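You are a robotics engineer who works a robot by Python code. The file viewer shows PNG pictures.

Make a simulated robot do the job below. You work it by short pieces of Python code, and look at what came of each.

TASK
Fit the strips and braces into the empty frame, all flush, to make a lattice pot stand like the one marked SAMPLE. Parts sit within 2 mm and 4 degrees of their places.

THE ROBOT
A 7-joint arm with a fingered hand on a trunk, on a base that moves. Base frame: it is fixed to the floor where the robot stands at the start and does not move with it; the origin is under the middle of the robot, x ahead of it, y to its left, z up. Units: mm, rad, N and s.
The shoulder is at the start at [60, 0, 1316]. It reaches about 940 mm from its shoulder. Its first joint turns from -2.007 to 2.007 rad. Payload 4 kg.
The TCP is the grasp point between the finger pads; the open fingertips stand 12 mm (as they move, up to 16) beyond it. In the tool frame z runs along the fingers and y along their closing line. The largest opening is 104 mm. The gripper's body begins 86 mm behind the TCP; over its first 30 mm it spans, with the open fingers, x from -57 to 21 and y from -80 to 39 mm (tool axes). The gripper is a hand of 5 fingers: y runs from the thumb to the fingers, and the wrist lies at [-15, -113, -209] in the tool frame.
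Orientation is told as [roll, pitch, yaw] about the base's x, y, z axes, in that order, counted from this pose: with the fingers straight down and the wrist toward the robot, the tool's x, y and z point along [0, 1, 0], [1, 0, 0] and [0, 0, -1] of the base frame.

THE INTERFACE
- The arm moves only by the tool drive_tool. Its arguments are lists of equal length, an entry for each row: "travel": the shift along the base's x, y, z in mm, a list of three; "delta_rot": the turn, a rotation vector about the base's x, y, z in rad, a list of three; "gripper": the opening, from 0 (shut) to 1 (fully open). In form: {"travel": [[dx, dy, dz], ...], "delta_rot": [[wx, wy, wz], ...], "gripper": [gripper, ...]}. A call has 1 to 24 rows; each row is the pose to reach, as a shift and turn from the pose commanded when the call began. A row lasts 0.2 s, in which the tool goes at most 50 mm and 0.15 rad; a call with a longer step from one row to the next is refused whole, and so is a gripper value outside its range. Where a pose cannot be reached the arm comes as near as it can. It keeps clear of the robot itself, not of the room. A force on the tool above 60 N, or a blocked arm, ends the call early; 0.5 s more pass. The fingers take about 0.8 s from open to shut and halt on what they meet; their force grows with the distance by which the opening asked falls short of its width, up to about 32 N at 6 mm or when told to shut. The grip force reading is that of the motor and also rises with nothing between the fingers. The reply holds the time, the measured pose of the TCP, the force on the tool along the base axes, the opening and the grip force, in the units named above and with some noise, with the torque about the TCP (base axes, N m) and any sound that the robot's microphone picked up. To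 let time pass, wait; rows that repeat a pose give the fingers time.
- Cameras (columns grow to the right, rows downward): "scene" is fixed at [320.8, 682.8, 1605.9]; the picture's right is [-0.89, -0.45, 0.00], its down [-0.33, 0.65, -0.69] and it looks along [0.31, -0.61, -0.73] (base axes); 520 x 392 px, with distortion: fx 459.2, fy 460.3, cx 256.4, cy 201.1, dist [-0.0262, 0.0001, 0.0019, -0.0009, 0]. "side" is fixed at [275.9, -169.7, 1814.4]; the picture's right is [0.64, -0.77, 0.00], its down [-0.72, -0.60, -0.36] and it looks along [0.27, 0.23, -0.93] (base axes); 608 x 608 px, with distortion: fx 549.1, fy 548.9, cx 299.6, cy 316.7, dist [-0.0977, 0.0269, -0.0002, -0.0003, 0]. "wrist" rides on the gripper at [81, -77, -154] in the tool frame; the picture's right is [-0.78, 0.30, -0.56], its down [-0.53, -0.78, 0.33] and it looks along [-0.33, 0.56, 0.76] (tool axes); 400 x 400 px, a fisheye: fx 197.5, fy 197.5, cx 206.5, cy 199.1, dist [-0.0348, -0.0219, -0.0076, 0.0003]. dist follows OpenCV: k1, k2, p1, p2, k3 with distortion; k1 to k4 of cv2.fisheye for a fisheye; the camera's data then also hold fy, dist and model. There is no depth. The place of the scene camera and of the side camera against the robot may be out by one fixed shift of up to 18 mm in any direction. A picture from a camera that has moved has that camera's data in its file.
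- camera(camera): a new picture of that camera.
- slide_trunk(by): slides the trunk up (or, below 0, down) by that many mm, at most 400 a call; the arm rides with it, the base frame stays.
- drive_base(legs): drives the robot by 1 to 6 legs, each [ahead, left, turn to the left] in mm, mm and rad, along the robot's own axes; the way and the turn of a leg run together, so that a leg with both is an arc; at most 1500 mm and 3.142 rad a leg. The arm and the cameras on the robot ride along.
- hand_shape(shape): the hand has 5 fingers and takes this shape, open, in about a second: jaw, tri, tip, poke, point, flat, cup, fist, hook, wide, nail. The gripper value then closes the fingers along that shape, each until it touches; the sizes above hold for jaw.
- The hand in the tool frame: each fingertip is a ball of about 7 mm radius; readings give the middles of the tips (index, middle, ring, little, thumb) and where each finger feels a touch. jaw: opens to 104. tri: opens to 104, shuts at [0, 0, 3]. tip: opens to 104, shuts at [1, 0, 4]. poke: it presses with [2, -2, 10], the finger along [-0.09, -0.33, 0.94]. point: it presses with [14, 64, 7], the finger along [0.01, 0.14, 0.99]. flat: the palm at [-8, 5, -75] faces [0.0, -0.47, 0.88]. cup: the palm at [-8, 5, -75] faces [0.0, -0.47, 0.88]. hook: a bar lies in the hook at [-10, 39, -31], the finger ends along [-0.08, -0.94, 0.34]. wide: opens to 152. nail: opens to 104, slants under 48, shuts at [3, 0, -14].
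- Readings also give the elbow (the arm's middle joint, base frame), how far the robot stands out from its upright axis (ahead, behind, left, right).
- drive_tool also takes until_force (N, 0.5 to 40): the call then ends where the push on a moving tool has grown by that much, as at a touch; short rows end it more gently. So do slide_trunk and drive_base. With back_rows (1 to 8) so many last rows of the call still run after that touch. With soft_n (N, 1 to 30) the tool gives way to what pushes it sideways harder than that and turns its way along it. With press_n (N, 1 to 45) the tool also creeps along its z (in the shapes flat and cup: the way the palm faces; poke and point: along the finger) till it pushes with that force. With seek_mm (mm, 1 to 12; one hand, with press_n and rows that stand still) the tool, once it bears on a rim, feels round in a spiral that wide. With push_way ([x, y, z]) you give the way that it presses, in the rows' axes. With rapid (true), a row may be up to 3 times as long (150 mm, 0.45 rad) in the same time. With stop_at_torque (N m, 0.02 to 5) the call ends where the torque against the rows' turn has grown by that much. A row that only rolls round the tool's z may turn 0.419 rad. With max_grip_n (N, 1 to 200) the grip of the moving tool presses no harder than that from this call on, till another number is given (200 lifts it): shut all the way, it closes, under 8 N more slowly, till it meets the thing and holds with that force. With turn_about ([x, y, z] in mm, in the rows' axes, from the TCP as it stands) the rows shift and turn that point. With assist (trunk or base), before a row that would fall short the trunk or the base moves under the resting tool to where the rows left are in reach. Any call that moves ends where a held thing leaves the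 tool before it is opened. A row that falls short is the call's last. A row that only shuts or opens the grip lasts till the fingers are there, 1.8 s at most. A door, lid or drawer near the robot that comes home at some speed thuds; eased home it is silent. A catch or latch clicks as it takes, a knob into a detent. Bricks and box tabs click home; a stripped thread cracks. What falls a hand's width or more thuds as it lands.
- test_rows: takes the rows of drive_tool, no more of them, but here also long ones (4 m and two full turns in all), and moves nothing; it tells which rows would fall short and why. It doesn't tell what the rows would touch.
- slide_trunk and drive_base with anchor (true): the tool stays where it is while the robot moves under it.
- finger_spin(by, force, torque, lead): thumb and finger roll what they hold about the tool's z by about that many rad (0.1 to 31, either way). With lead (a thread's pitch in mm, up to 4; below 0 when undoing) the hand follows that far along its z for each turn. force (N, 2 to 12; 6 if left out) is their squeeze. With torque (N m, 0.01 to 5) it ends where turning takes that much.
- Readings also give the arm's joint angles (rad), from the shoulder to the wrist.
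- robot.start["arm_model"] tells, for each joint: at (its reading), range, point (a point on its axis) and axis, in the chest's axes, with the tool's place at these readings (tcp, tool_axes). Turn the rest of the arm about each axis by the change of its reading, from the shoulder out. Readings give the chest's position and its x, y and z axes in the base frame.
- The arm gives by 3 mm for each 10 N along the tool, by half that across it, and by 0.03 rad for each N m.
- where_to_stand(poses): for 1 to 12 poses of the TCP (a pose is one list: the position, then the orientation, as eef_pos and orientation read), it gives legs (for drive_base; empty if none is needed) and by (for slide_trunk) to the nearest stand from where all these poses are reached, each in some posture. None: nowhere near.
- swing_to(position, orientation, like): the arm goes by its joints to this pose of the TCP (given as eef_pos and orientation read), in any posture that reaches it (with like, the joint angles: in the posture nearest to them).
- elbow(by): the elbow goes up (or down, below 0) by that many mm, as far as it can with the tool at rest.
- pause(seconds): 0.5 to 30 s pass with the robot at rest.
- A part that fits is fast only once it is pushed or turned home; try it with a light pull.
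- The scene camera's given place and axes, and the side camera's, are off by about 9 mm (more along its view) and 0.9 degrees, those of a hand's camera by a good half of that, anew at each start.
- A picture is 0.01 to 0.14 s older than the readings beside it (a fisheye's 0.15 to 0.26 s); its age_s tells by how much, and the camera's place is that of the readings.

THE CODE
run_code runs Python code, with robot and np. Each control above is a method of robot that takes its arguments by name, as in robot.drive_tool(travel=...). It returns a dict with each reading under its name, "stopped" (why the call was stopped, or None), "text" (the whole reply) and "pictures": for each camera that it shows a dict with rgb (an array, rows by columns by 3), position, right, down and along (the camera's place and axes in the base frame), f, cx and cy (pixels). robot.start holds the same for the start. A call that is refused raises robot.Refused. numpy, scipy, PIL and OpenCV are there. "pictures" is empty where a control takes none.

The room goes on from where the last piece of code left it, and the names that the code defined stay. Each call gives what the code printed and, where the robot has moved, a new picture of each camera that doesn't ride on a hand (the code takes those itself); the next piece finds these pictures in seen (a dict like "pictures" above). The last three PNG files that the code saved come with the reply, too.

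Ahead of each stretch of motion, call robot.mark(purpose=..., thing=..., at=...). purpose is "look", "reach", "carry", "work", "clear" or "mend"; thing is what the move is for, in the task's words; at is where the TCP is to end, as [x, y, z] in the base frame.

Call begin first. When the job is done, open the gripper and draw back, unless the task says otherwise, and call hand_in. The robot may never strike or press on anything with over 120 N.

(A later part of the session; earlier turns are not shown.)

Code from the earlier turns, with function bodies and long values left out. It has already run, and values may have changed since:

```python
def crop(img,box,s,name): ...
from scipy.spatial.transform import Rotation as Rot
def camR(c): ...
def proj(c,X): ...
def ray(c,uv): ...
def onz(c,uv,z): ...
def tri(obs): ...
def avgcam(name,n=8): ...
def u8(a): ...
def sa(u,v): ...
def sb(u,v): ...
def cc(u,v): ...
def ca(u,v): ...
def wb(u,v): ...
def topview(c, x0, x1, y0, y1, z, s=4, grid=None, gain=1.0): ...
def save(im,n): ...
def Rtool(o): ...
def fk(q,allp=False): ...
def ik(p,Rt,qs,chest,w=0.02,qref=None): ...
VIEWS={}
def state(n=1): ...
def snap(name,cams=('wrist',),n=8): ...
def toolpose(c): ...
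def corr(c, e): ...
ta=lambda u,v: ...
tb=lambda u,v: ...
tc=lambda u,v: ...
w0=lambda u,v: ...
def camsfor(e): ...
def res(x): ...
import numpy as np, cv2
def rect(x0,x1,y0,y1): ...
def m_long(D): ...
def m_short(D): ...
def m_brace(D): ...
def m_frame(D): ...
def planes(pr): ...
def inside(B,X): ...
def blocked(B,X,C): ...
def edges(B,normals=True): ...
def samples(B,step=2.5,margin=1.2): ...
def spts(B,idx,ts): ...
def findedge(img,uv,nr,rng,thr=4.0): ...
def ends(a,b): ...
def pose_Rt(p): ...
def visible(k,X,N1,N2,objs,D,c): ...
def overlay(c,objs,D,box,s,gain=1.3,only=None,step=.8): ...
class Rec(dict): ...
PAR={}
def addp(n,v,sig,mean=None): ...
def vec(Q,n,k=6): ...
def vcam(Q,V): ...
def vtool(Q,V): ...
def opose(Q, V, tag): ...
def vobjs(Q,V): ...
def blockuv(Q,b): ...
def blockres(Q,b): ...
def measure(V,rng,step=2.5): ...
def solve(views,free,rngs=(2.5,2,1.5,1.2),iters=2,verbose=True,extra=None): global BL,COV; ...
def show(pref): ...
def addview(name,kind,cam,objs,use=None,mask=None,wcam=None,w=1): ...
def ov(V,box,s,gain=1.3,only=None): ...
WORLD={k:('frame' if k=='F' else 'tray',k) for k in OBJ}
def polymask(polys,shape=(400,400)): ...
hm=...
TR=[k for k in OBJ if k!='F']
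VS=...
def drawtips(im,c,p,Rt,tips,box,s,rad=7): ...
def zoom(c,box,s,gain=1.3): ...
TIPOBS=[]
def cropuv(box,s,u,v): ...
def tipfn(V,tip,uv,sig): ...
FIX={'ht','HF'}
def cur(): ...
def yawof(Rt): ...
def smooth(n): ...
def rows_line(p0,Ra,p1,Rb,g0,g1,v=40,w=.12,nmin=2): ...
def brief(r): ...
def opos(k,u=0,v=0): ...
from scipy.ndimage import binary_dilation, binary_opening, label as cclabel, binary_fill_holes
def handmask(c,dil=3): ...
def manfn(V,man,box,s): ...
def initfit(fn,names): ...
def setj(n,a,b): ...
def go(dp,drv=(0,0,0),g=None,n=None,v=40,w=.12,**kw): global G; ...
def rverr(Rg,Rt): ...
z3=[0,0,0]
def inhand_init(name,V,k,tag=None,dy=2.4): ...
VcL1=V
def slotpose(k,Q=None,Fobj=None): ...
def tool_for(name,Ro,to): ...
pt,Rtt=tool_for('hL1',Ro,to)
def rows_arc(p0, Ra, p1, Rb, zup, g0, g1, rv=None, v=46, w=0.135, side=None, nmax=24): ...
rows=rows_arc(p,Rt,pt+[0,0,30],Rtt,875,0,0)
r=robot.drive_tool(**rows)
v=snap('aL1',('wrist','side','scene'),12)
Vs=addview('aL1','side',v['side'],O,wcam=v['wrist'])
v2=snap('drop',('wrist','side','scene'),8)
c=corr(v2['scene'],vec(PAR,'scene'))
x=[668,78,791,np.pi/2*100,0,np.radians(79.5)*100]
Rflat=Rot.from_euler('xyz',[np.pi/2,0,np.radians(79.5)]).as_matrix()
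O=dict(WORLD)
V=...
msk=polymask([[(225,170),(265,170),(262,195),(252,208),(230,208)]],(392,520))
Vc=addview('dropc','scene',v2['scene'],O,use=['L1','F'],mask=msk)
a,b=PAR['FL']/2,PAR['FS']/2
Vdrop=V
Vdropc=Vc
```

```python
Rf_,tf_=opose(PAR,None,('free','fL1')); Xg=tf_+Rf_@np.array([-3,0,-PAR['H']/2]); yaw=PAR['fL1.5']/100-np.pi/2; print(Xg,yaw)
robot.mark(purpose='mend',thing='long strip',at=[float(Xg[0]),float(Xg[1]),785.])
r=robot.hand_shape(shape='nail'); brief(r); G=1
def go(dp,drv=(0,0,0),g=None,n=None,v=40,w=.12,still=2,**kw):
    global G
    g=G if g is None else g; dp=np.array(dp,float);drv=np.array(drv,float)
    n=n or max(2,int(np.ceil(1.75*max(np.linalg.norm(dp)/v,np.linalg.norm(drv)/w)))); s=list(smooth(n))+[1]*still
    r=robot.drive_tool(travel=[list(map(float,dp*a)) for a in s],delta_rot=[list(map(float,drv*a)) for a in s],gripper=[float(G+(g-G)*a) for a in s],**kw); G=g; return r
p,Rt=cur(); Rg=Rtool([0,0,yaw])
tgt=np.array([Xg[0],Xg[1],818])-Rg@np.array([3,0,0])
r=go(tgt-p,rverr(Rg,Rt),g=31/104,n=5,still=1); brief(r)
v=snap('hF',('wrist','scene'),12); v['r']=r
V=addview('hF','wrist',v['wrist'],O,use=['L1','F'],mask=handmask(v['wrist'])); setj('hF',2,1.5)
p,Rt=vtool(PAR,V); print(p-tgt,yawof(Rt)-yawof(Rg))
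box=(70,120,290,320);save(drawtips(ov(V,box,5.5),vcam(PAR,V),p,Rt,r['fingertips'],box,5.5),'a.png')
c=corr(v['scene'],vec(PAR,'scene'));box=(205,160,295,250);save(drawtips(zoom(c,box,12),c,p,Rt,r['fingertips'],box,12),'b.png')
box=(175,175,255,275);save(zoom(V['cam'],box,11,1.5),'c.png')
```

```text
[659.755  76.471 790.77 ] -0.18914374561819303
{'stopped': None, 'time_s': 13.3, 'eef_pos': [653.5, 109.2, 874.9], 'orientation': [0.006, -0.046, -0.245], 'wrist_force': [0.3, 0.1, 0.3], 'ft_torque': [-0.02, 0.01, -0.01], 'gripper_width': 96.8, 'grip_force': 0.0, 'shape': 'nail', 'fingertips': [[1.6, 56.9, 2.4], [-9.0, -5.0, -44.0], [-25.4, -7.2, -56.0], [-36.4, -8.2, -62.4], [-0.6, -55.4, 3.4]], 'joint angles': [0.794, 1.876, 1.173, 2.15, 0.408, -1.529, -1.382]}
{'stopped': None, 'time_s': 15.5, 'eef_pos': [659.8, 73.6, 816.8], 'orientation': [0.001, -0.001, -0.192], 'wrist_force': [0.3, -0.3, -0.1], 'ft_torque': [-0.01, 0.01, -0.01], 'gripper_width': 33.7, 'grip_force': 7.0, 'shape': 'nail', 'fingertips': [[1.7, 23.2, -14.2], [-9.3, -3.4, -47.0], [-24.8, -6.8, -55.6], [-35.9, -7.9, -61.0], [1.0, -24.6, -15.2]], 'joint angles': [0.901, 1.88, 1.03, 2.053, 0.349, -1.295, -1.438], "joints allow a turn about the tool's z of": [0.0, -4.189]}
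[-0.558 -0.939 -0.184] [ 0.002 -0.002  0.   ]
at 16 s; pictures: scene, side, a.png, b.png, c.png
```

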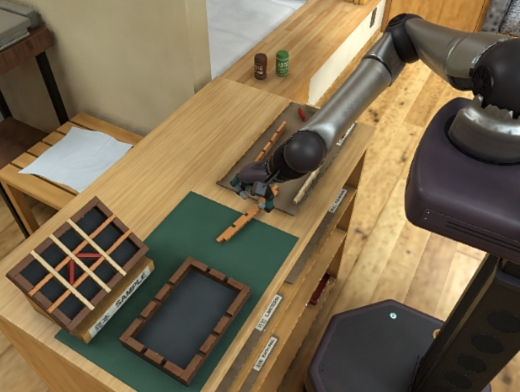

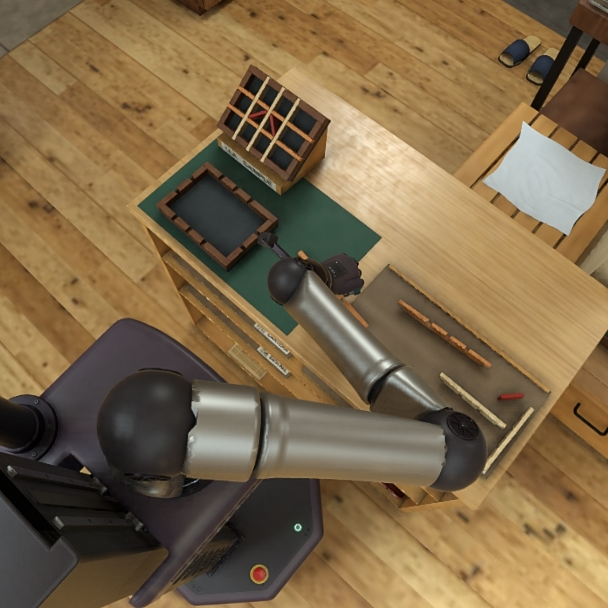

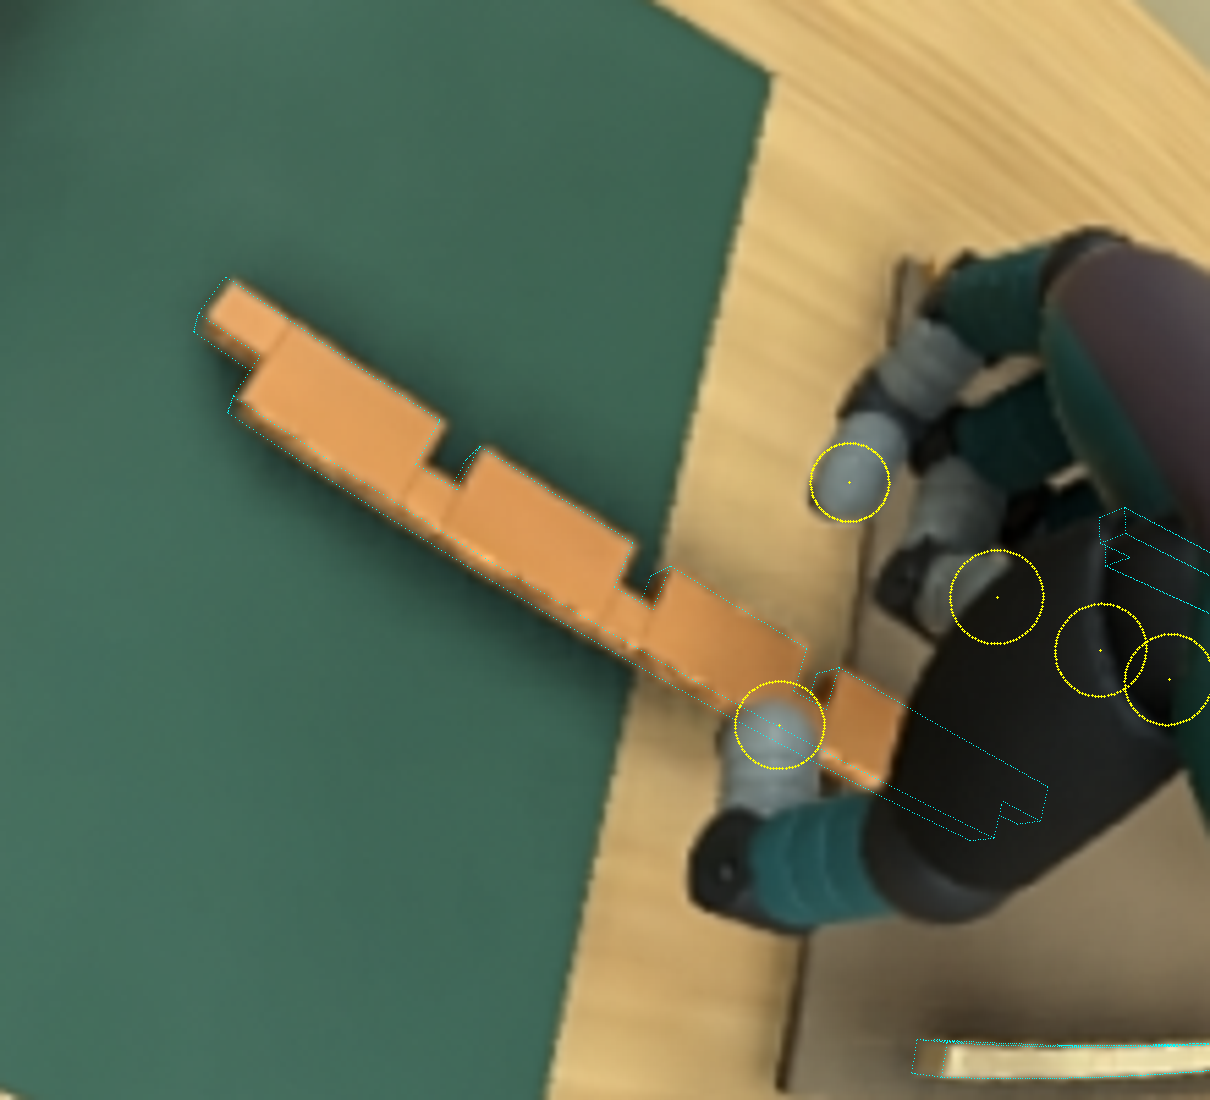

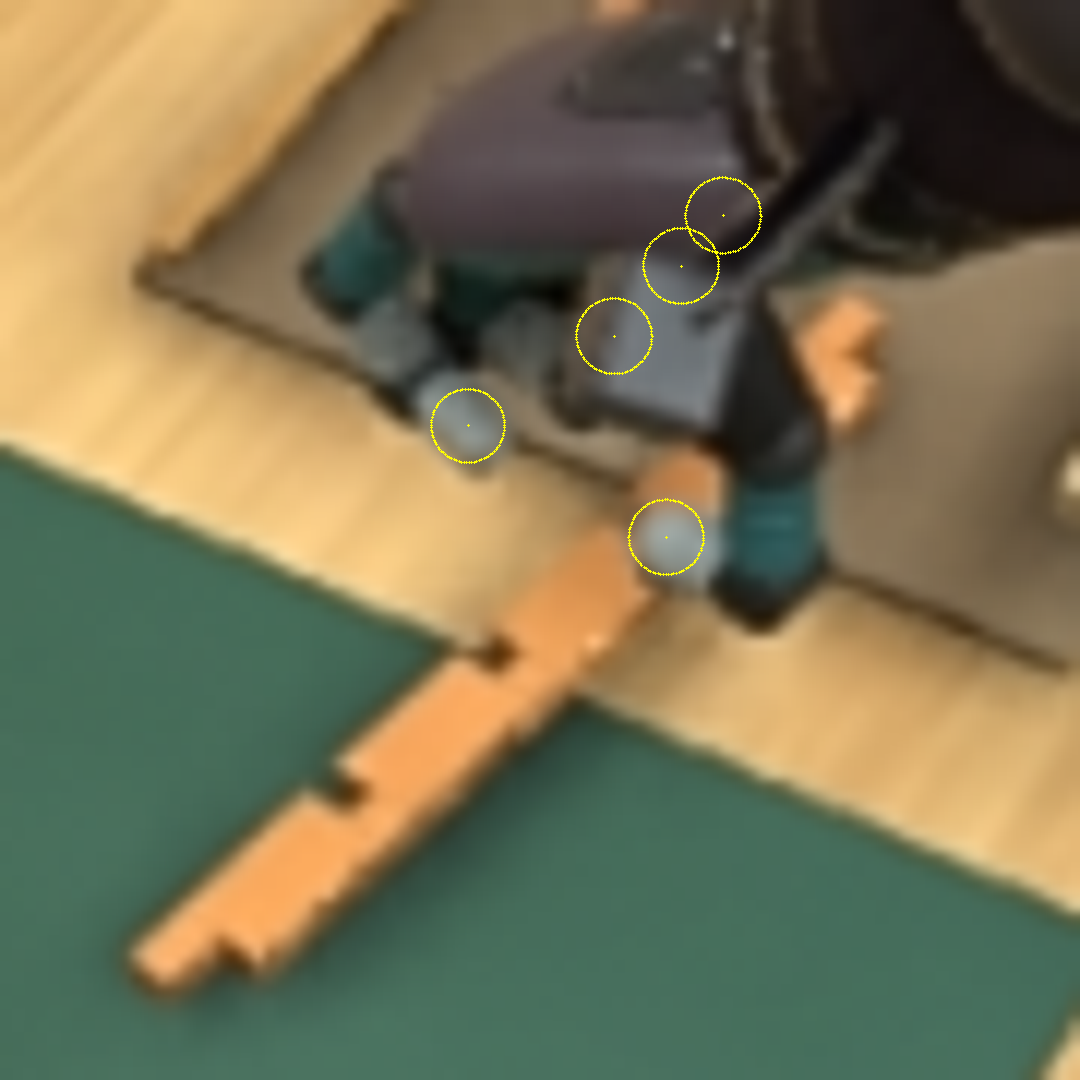

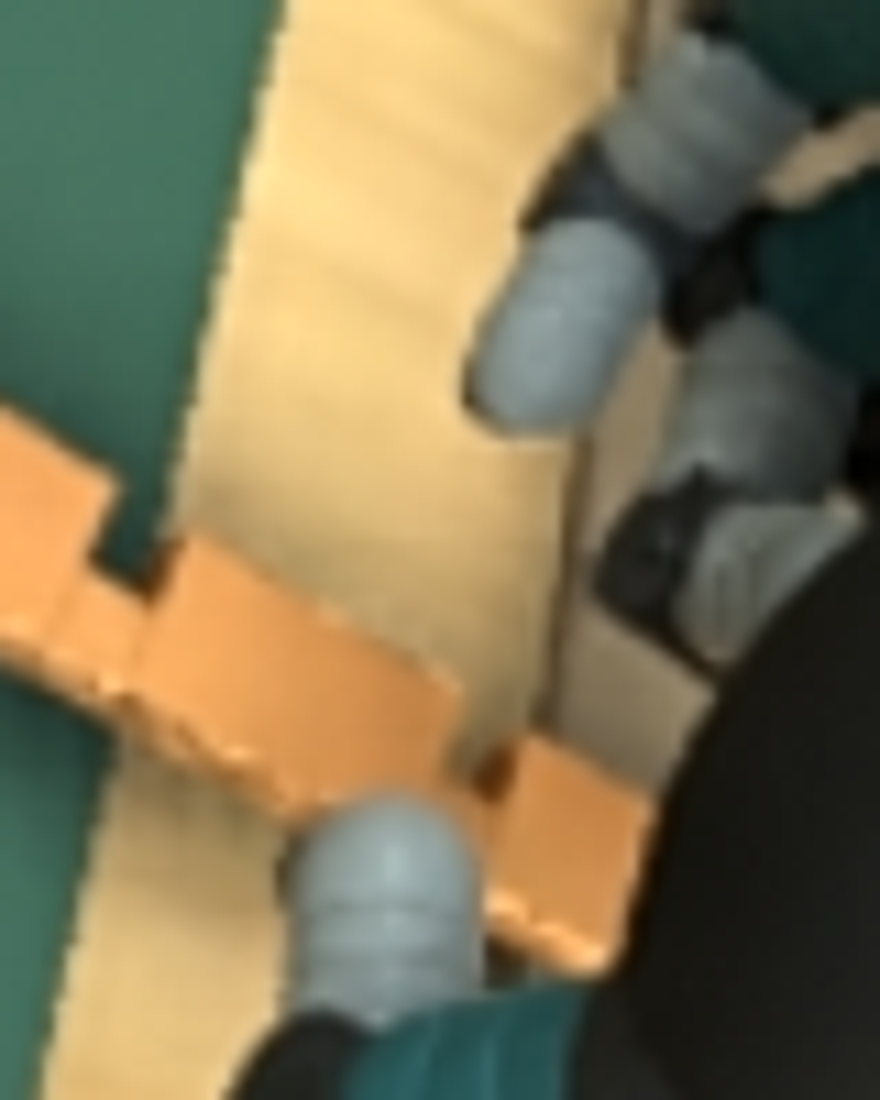

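```python
VhF=V; V['mask']=binary_dilation(polymask([[(216,205),(222,190),(240,165),(280,155),(400,200),(400,400),(290,400),(290,275),(240,292),(196,285),(196,265),(202,248),(214,246),(220,262),(228,262),(238,240),(228,228),(228,215)]]),iterations=2)
V['use']=['L1','S1']; setj('hF',1,.6)
solve([V,Vdrop,Vdropc],lambda n:n.startswith(('j_drop.','fL1.','j_hF.')),rngs=(2,1.5,1.2)); show(lambda n:n.startswith(('j_hF.','fL1.')))
Rf_,tf_=opose(PAR,None,('free','fL1')); Xg=tf_+Rf_@np.array([-3,0,-PAR['H']/2]); Rg=Rtool([0,0,PAR['fL1.5']/100-np.pi/2])
p,Rt=vtool(PAR,V); tgt=np.array([Xg[0],Xg[1],783.5])-Rg@np.array([1.5,-.5,0]); print(tgt-p,rverr(Rg,Rt))
r=go(tgt-p,rverr(Rg,Rt),g=28/104,n=5,still=0); brief(r)
r=robot.drive_tool(travel=[z3]*5,delta_rot=[z3]*5,gripper=[G]*5,press_n=3); brief(r)
v=snap('gF',('wrist','scene'),12); v['r']=r
V=addview('gF','wrist',v['wrist'],O,use=['L1','S1'],mask=VhF['mask']); setj('gF',1.5,1)
solve([V],lambda n:n.startswith('j_gF.'),rngs=(2,1.5,1.2)); show(lambda n:n.startswith(('j_gF.')))
p,Rt=vtool(PAR,V); print(p,'strip middle in tool',Rt.T@(Xg-p),yawof(Rt)-yawof(Rg))
box=(70,120,290,320);save(drawtips(ov(V,box,5.5),vcam(PAR,V),p,Rt,r['fingertips'],box,5.5),'a.png')
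box=(175,175,255,275);save(zoom(V['cam'],box,11,1.5),'c.png')
```

```text
hF wrist 365 med px 0.27; drop wrist 722 med px 0.19; dropc scene 1132 med px 0.20; 
fL1.0=669.55(0.36) fL1.1=77.05(0.51) fL1.2=790.49(0.79) fL1.3=156.72(0.96) fL1.4=1.10(0.85) fL1.5=138.02(0.45) j_hF.0=0.26(0.95) j_hF.1=0.04(0.95) j_hF.2=0.21(0.87) j_hF.3=0.04(0.26) j_hF.4=0.44(0.43) j_hF.5=-0.30(0.42)
[  1.357   1.217 -33.985] [-0.002  0.002 -0.002]
{'stopped': None, 'time_s': 17.0, 'eef_pos': [661.5, 74.5, 782.8], 'orientation': [0.001, 0.001, -0.192], 'wrist_force': [-0.1, 0.5, 0.2], 'ft_torque': [-0.01, 0.02, 0.02], 'gripper_width': 28.6, 'grip_force': 0.1, 'shape': 'nail', 'fingertips': [[1.8, 20.6, -14.4], [-8.4, -4.3, -46.7], [-24.8, -6.8, -55.6], [-37.3, -8.3, -61.5], [2.5, -22.3, -14.7]], 'joint angles': [0.859, 1.894, 0.962, 1.981, 0.305, -1.239, -1.372], "joints allow a turn about the tool's z of": [0.0, -4.189]}
{'stopped': None, 'time_s': 18.5, 'eef_pos': [659.7, 77.0, 778.5], 'orientation': [-0.001, 0.003, -0.188], 'wrist_force': [0.2, -0.1, 0.0], 'mean force': [0.08, 0.21, -0.08], 'ft_torque': [-0.03, 0.02, 0.0], 'gripper_width': 28.6, 'grip_force': 0.1, 'shape': 'nail', 'fingertips': [[1.8, 20.6, -14.4], [-8.4, -4.3, -46.7], [-24.8, -6.8, -55.6], [-37.3, -8.3, -61.5], [2.5, -22.3, -14.7]], 'joint angles': [0.855, 1.901, 0.951, 1.97, 0.295, -1.234, -1.365], "joints allow a turn about the tool's z of": [0.0, -4.189]}
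gF wrist 250 med px 0.27; 
j_gF.0=0.28(1.39) j_gF.1=-0.05(1.44) j_gF.2=-0.09(1.21) j_gF.3=0.13(0.32) j_gF.4=0.11(0.31) j_gF.5=-0.28(0.39)
[660.463  76.049 778.604] strip middle in tool [ -0.275  -0.61  -11.886] [0.002 0.002 0.002]
at 19 s; pictures: scene, side, a.png, c.png
```

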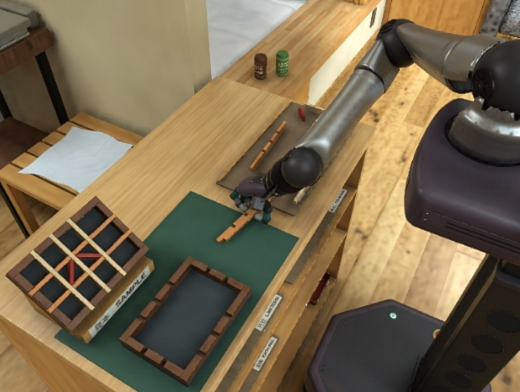

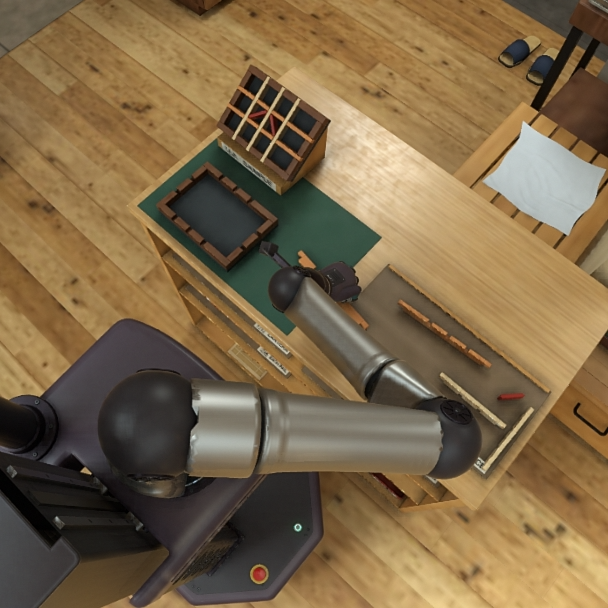

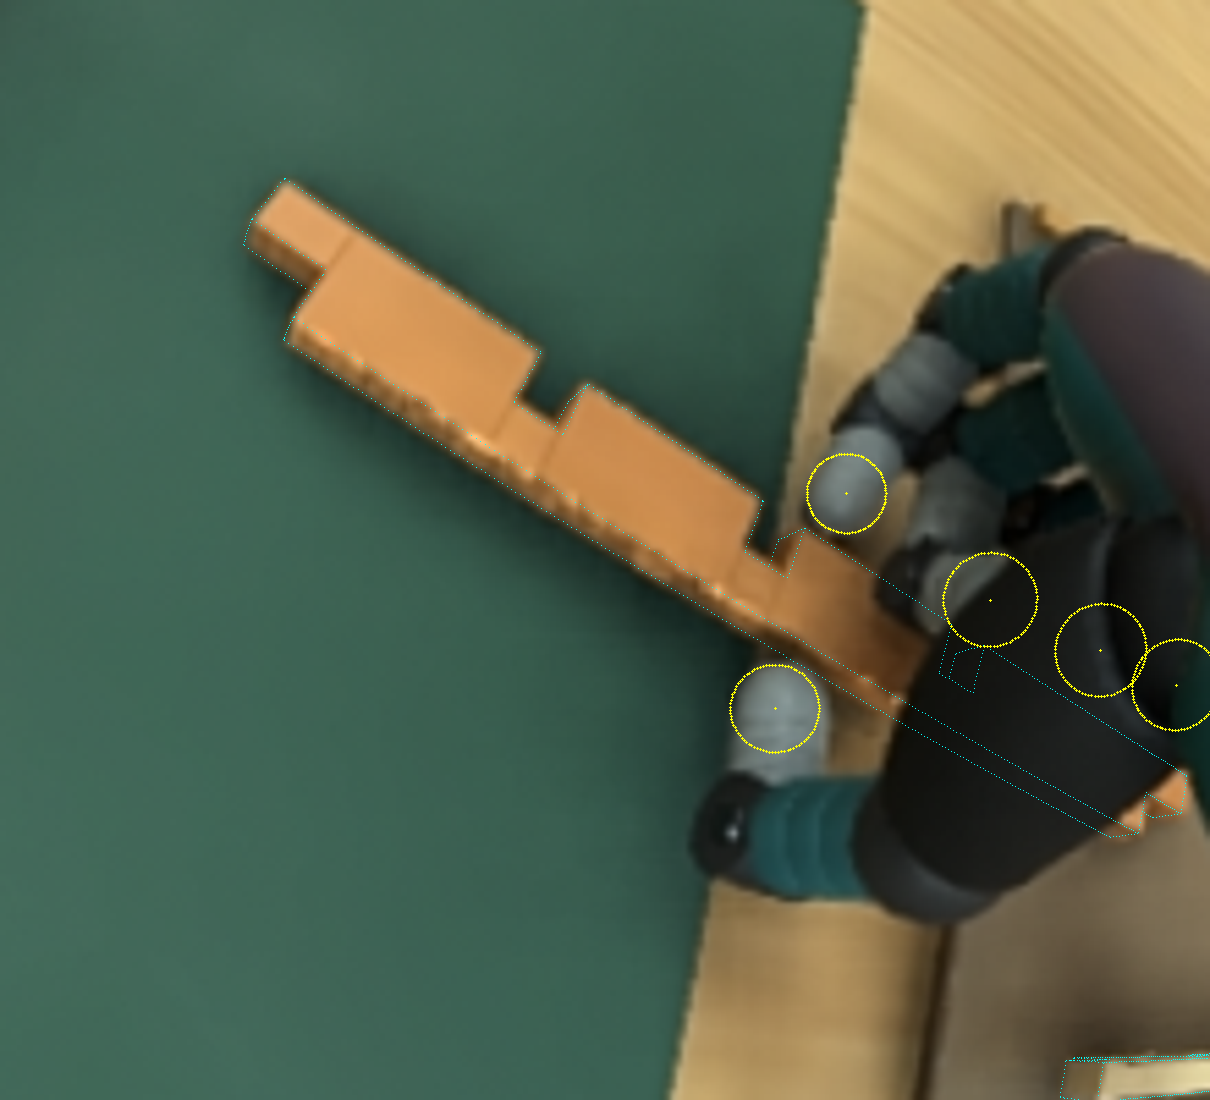

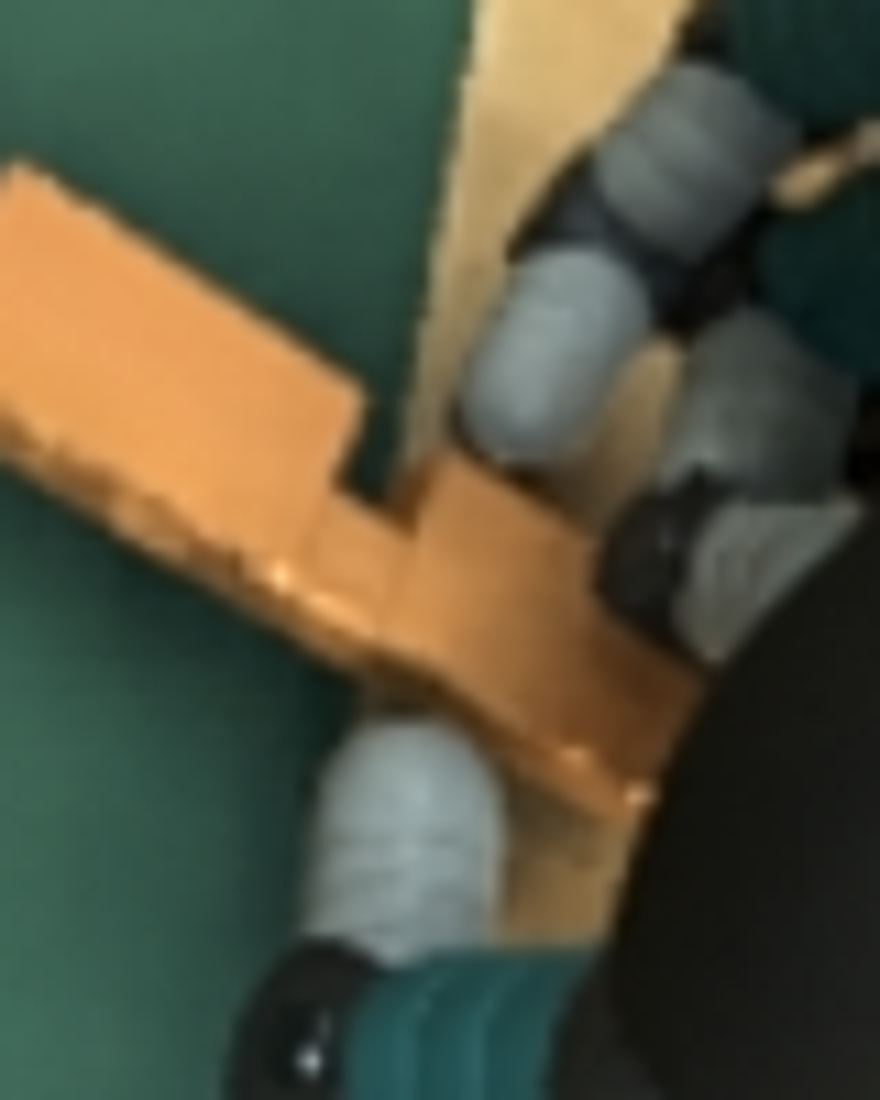

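```python
VgF=V
dpl=list(map(float,Rt@np.array([-2.,0,0])))
r=robot.drive_tool(travel=[dpl]*6,delta_rot=[z3]*6,gripper=[G]*6,press_n=3); brief(r)
p,Rt=cur();print(p)
```

```text
{'stopped': None, 'time_s': 20.1, 'eef_pos': [660.8, 73.0, 774.3], 'orientation': [0.001, 0.003, -0.188], 'wrist_force': [-0.7, -0.1, 3.5], 'mean force': [-0.11, 0.44, 1.41], 'ft_torque': [0.01, 0.08, 0.01], 'gripper_width': 29.0, 'grip_force': 0.1, 'shape': 'nail', 'fingertips': [[1.8, 20.6, -14.4], [-8.4, -4.3, -46.7], [-24.8, -6.8, -55.6], [-37.3, -8.3, -61.5], [2.0, -21.9, -15.3]], 'touch': [[5.1, 17.2, -7.2], None, None, None, [3.9, -22.2, -8.6]], 'joint angles': [0.859, 1.902, 0.941, 1.96, 0.29, -1.22, -1.36], "joints allow a turn about the tool's z of": [0.0, -4.189]}
[659.344  73.158 773.58 ]
at 20 s; pictures: scene, side
```

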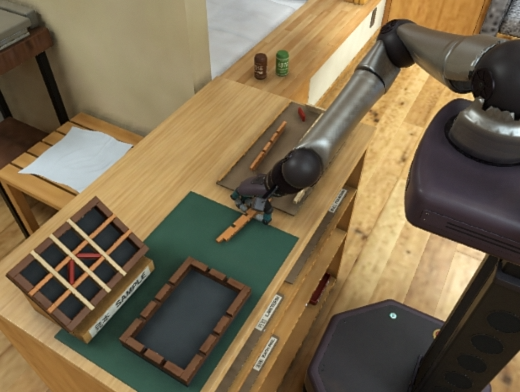

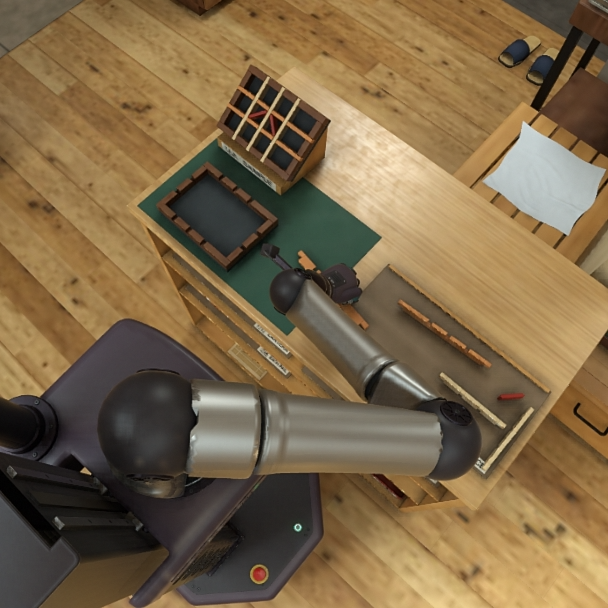

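```python
snap('tF',('wrist','scene'),12); VIEWS['tF']['r']=r
r=robot.drive_tool(travel=[z3]*2,delta_rot=[z3]*2,gripper=[0,0],press_n=3,max_grip_n=5); G=0; brief(r)
r=robot.drive_tool(travel=[[0,0,a] for a in (4,10,15,15,15,15)],delta_rot=[z3]*6,gripper=[0]*6); brief(r)
v=snap('lF',('wrist','scene'),12); v['r']=r
V=addview('lF','wrist',v['wrist'],O,use=['L1','S1'],mask=VhF['mask']); setj('lF',1.5,1)
p,Rt=vtool(PAR,V)
box=(70,120,290,320);save(drawtips(zoom(V['cam'],box,5.5),vcam(PAR,V),p,Rt,r['fingertips'],box,5.5),'a.png')
c=corr(v['scene'],vec(PAR,'scene'));box=(205,160,295,250);save(zoom(c,box,12),'b.png')
```

```text
{'stopped': None, 'time_s': 21.2, 'eef_pos': [659.3, 73.2, 773.7], 'orientation': [-0.001, 0.003, -0.188], 'wrist_force': [-1.3, 0.3, 1.9], 'mean force': [-1.61, -0.43, 3.95], 'ft_torque': [0.03, 0.03, 0.01], 'gripper_width': 16.8, 'grip_force': 5.0, 'shape': 'nail', 'fingertips': [[3.6, 14.1, -13.9], [-8.8, -3.7, -48.4], [-25.3, -6.9, -55.5], [-36.6, -8.2, -63.8], [2.0, -18.1, -15.7]], 'touch': [[3.0, 8.2, -14.4], None, None, None, [3.2, -14.4, -12.2]], 'joint angles': [0.859, 1.901, 0.941, 1.963, 0.29, -1.222, -1.36], "joints allow a turn about the tool's z of": [0.0, -4.189]}
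{'stopped': None, 'time_s': 22.5, 'eef_pos': [659.5, 72.3, 787.9], 'orientation': [-0.001, 0.001, -0.188], 'wrist_force': [0.1, -0.1, -0.2], 'mean force': [0.2, -0.11, -0.01], 'ft_torque': [-0.03, -0.01, -0.02], 'gripper_width': 15.1, 'grip_force': 3.0, 'shape': 'nail', 'fingertips': [[3.2, 13.2, -13.4], [-9.2, -3.8, -54.1], [-24.7, -5.5, -62.1], [-37.9, -7.1, -66.9], [2.1, -17.1, -15.5]], 'touch': [[2.8, 9.3, -13.2], None, None, None, [1.7, -10.5, -15.0]], 'joint angles': [0.859, 1.874, 0.958, 1.993, 0.316, -1.237, -1.361], "joints allow a turn about the tool's z of": [0.0, -4.189]}
at 23 s; pictures: scene, side, a.png, b.png
```

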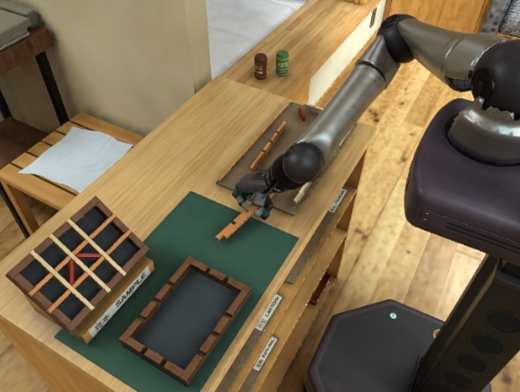

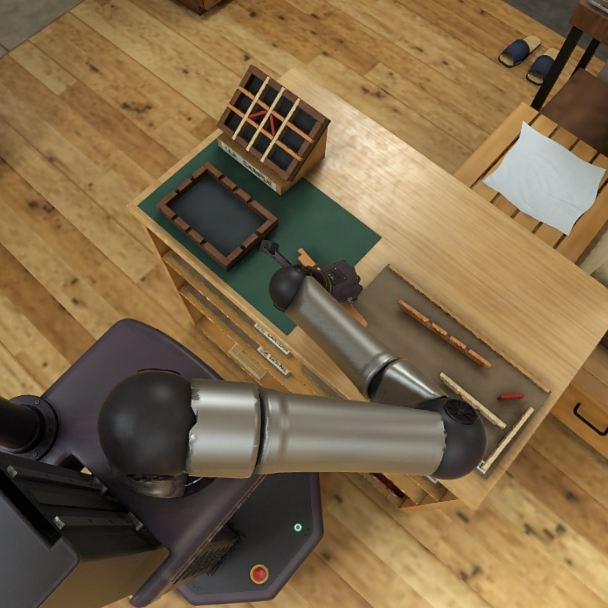

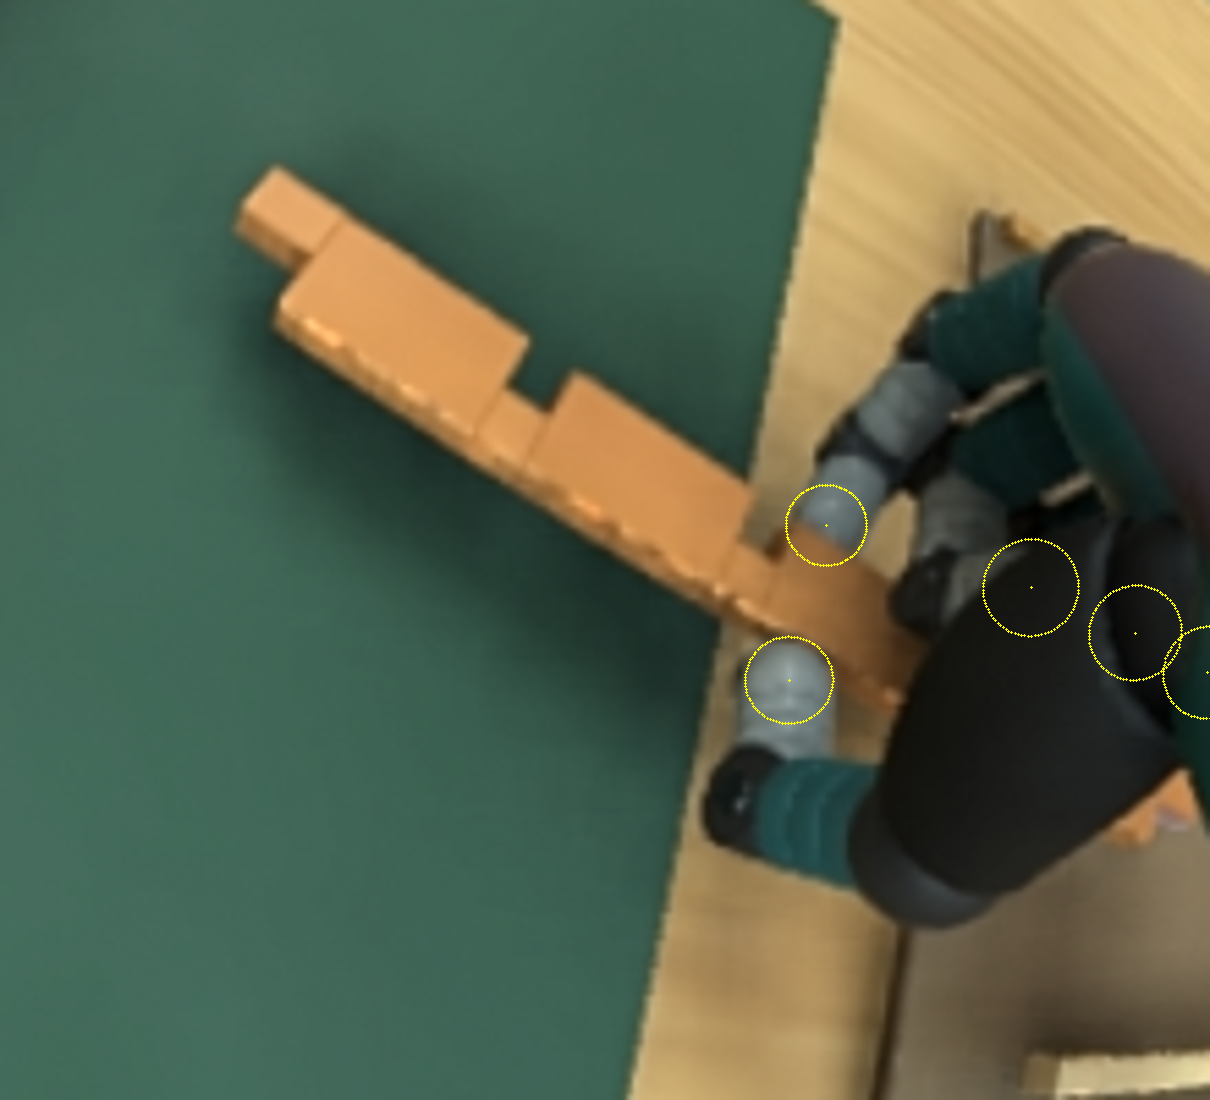

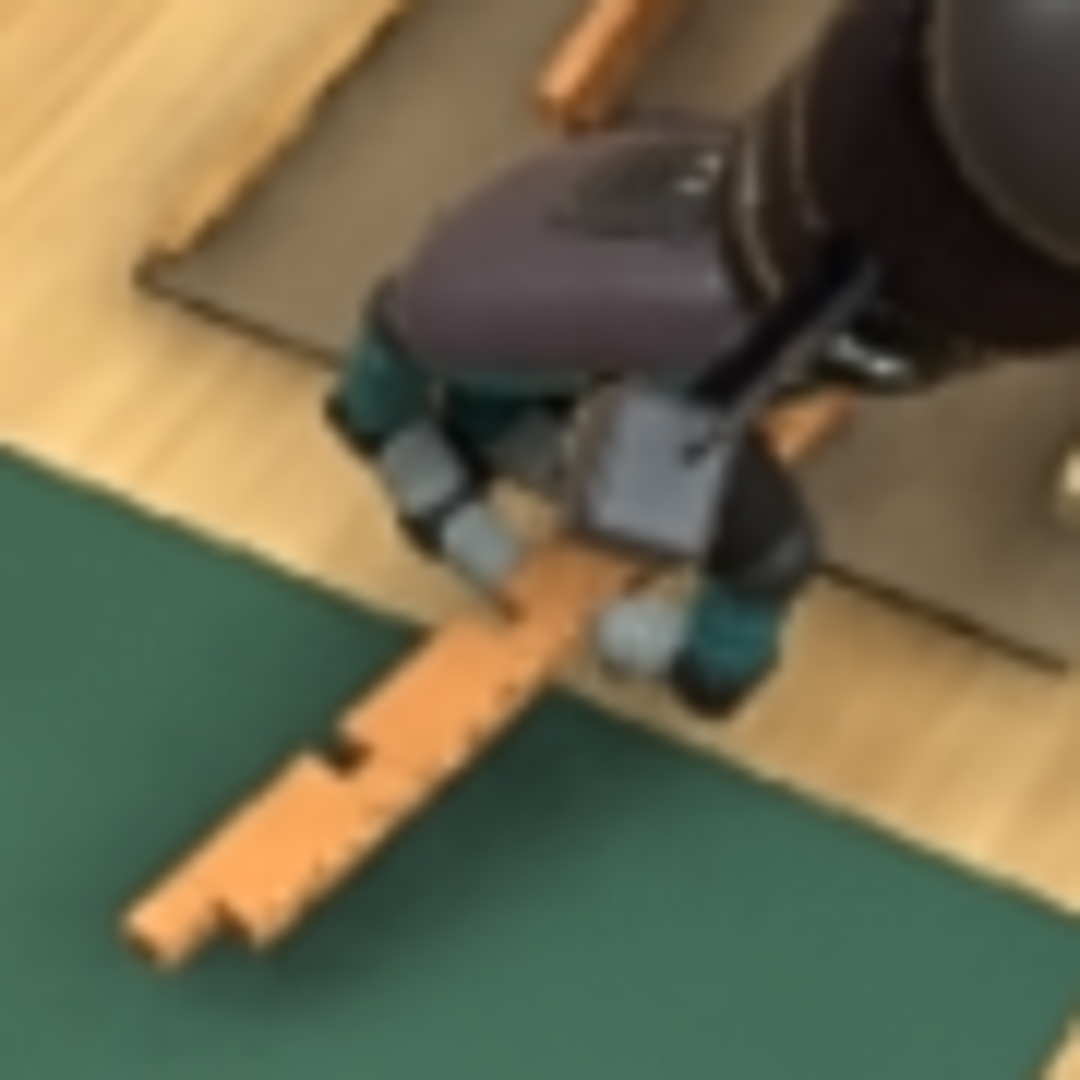

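```python
VlF=V
Vto=addview('tri_open','wrist',VIEWS['tri_open']['wrist'],WORLD,use=TR,mask=hm); setj('tri_open',.7,.4)
VtF=addview('tF','wrist',VIEWS['tF']['wrist'],O,use=['L1','S1'],mask=VhF['mask']); setj('tF',1.5,.8)
for n,a,b in (('base',1,1.5),('trunk',1,1.5),('start',1.5,1),('hL1',3,2),('gL1',1.5,1),('cL1',1,.5),('hF',1,.6),('gF',1,.6)): setj(n,a,b)
VcL1['use']=['L2','S1']
def touchfn(Q):
    R,t=opose(Q,None,('free','fL1')); p,Rt=vtool(Q,VtF); zt=(p+Rt@np.array([4,0,-7.7]))[2]
    return np.array([((t+R@np.array([100,-4,-5]))[2]-zt-.4)/.6, ((t+R@np.array([-42,-4,-9]))[2]-Q['zT'])/.3])
for i,uv,sg in((0,(535,390),.8),(4,(406,814),.8)): TIPOBS.append(tipfn(VgF,VIEWS['gF']['r']['fingertips'][i],cropuv((175,175),11,*uv),sg))
ALL=VS+[Vto,VcL1,Vdrop,Vdropc,VhF,VgF,VtF]
solve(ALL,lambda n:n not in FIX,rngs=(1.5,1.2),extra=TIPOBS+[touchfn]); show(lambda n:not n.startswith('j_')); print(np.round([f(PAR) for f in TIPOBS+[touchfn]],1).tolist())
for V_ in ALL:
    if V_['kind']=='wrist': print(V_['name'],vec(PAR,'j_'+V_['name']).round(1))
```

```text
s0 side 2241 med px 0.12; c0 scene 2184 med px 0.15; start wrist 1359 med px 0.18; base wrist 1368 med px 0.17; trunk wrist 1365 med px 0.17; hL1 wrist 511 med px 0.20; gL1 wrist 512 med px 0.24; tri_open wrist 1352 med px 0.16; cL1 wrist 325 med px 0.23; drop wrist 713 med px 0.18; dropc scene 1122 med px 0.19; hF wrist 358 med px 0.20; gF wrist 245 med px 0.20; tF wrist 236 med px 0.17; 
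LL=214.43(0.50) LS=151.60(0.44) w=7.74(0.11) H=19.10(0.14) ws=8.94(0.21) tl=14.10(0.29) hn=9.62(0.17) hs=10.47(0.92) ht=9.20(0.00) n1=53.95(0.19) p=43.93(0.13) LB=49.40(1.08) wb=7.05(0.37) kb=4.63(0.86) HB=19.06(0.72) FL=215.75(0.54) FS=151.51(0.42) r=13.82(0.16) HF=22.00(0.00) HT=22.73(0.92) wf=8.65(0.25) hf=9.24(0.65) side.0=-2.57(3.09) side.1=2.70(2.83) side.2=6.60(1.94) side.3=2.97(3.43) side.4=2.59(2.88) side.5=-11.24(2.39) bias_side=-0.04(0.04) scene.0=6.38(2.21) scene.1=5.51(2.38) scene.2=17.84(2.01) scene.3=0.15(2.79) scene.4=19.83(1.94) scene.5=-13.19(2.88) bias_scene=-0.05(0.04) wrist.0=-1.01(1.82) wrist.1=-4.51(1.64) wrist.2=0.55(1.42) wrist.3=3.71(0.60) wrist.4=-5.98(0.66) wrist.5=0.64(0.78) bias_wrist=-0.06(0.03) zF=809.80(1.11) zT=786.76(0.76) L1.x=651.44(0.51) L1.y=-77.83(0.71) L1.a=116.17(0.21) L2.x=728.32(0.59) L2.y=-151.87(0.68) L2.a=-153.99(0.25) S1.x=579.36(0.51) S1.y=-68.94(0.72) S1.a=155.12(0.18) S2.x=654.25(0.64) S2.y=-269.74(0.75) S2.a=153.71(0.29) S3.x=638.40(0.87) S3.y=-362.14(0.76) S3.a=-5.50(0.32) B1.x=709.54(1.01) B1.y=-323.52(0.94) B1.a=-82.56(1.84) B2.x=590.10(0.83) B2.y=-286.54(0.74) B2.a=23.36(1.40) F.x=637.94(0.98) F.y=370.39(1.07) F.a=152.40(0.21) hL1.0=1.95(0.00) hL1.1=9.10(0.00) hL1.2=4.45(0.00) hL1.3=11.05(0.00) hL1.4=1.11(0.00) hL1.5=155.12(0.00) h2L1.0=1.95(0.00) h2L1.1=9.10(0.00) h2L1.2=4.45(0.00) h2L1.3=11.05(0.00) h2L1.4=1.11(0.00) h2L1.5=155.12(0.00) fL1.0=670.08(0.55) fL1.1=76.18(0.67) fL1.2=789.60(0.69) fL1.3=156.31(0.92) fL1.4=2.81(0.54) fL1.5=137.09(0.36)
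[[-0.0, 0.1], [0.1, -0.6], [0.3, -0.0], [0.1, -0.4], [0.1, -1.3], [0.3, -1.6], [0.2, 0.4], [-0.1, -0.7], [0.6, 0.9], [0.6, 1.4], [-0.4, 1.1], [0.5, -1.0], [-1.0, 0.0], [0.6, -0.2]]
start [-0.1 -0.8  0.2  0.8  0.1  0.4]
base [-0.   0.2 -0.  -2.2 -0.4  0.5]
trunk [ 0.3 -0.3 -0.5 -0.6  0.5  1.4]
hL1 [-0.5 -0.2  0.5  0.8  0.1 -0.8]
gL1 [ 0.  -0.4  1.   0.4  0.8  0.4]
tri_open [-0.2  0.3 -0.1 -0.2 -0.2 -0. ]
cL1 [ 0.2 -0.   0.1  0.3  0.1 -0.5]
drop [-10.3  -6.2  21.8   0.3  31.3  -3.2]
hF [-0.   0.1 -0.  -0.2  0.2  0. ]
gF [-0.1  0.1 -0.  -0.1 -0.2 -0. ]
tF [-0.1 -0.3  0.3  0.5  0.   0.6]
at 23 s; pictures: none, as the robot has not moved
```

```python
x=inhand_init('hF1',VtF,'L1',('free','fL1'),dy=0); print(x)
V=VlF;V['objs']=dict(O);V['objs']['L1']=('hand','hF1');V['use']=['L1','S1'];setj('lF',1,.5)
V['mask']=binary_dilation(polymask([[(214,218),(219,197),(240,165),(280,155),(400,200),(400,400),(290,400),(290,275),(240,290),(198,275),(198,260),(205,240),(212,236),(221,241),(222,256),(228,256),(236,238),(231,228),(228,220)]]),iterations=2)
Vc=addview('lF','scene',VIEWS['lF']['scene'],V['objs'],use=['L1'],wcam=V['cam'],mask=polymask([[(232,175),(278,175),(274,200),(272,220),(253,217),(252,208),(243,211),(232,197)]],(392,520)))
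solve([V,Vc],lambda n:n.startswith(('hF1.','j_lF')),rngs=(3,2.5,2,1.5,1.2)); show(lambda n:n.startswith(('hF1.','j_lF')))
box=(70,120,290,320);save(ov(V,box,5.5),'a.png');save(ov(Vc,(205,160,295,250),12),'b.png')
v_=vec(PAR,'hF1');Rh=Rot.from_euler('xyz',v_[3:]/100).as_matrix()
print('edge faces in hand axes: top',v_[:3]+Rh@[0,0,0],'bottom',v_[:3]+Rh@[0,0,-19.1])
```

```text
[  9.337   4.923  15.353 156.032   3.153 156.03 ]
lF wrist 250 med px 0.19; lF scene 137 med px 0.23; 
j_lF.0=-0.10(0.97) j_lF.1=-0.13(0.96) j_lF.2=0.36(0.92) j_lF.3=0.28(0.25) j_lF.4=-0.16(0.44) j_lF.5=-0.02(0.39) hF1.0=8.49(0.60) hF1.1=5.08(0.24) hF1.2=13.79(0.96) hF1.3=151.53(3.40) hF1.4=3.15(1.60) hF1.5=155.41(1.00)
edge faces in hand axes: top [ 8.486  5.082 13.789] bottom [-10.583   5.366  12.729]
at 23 s; pictures: a.png, b.png
```

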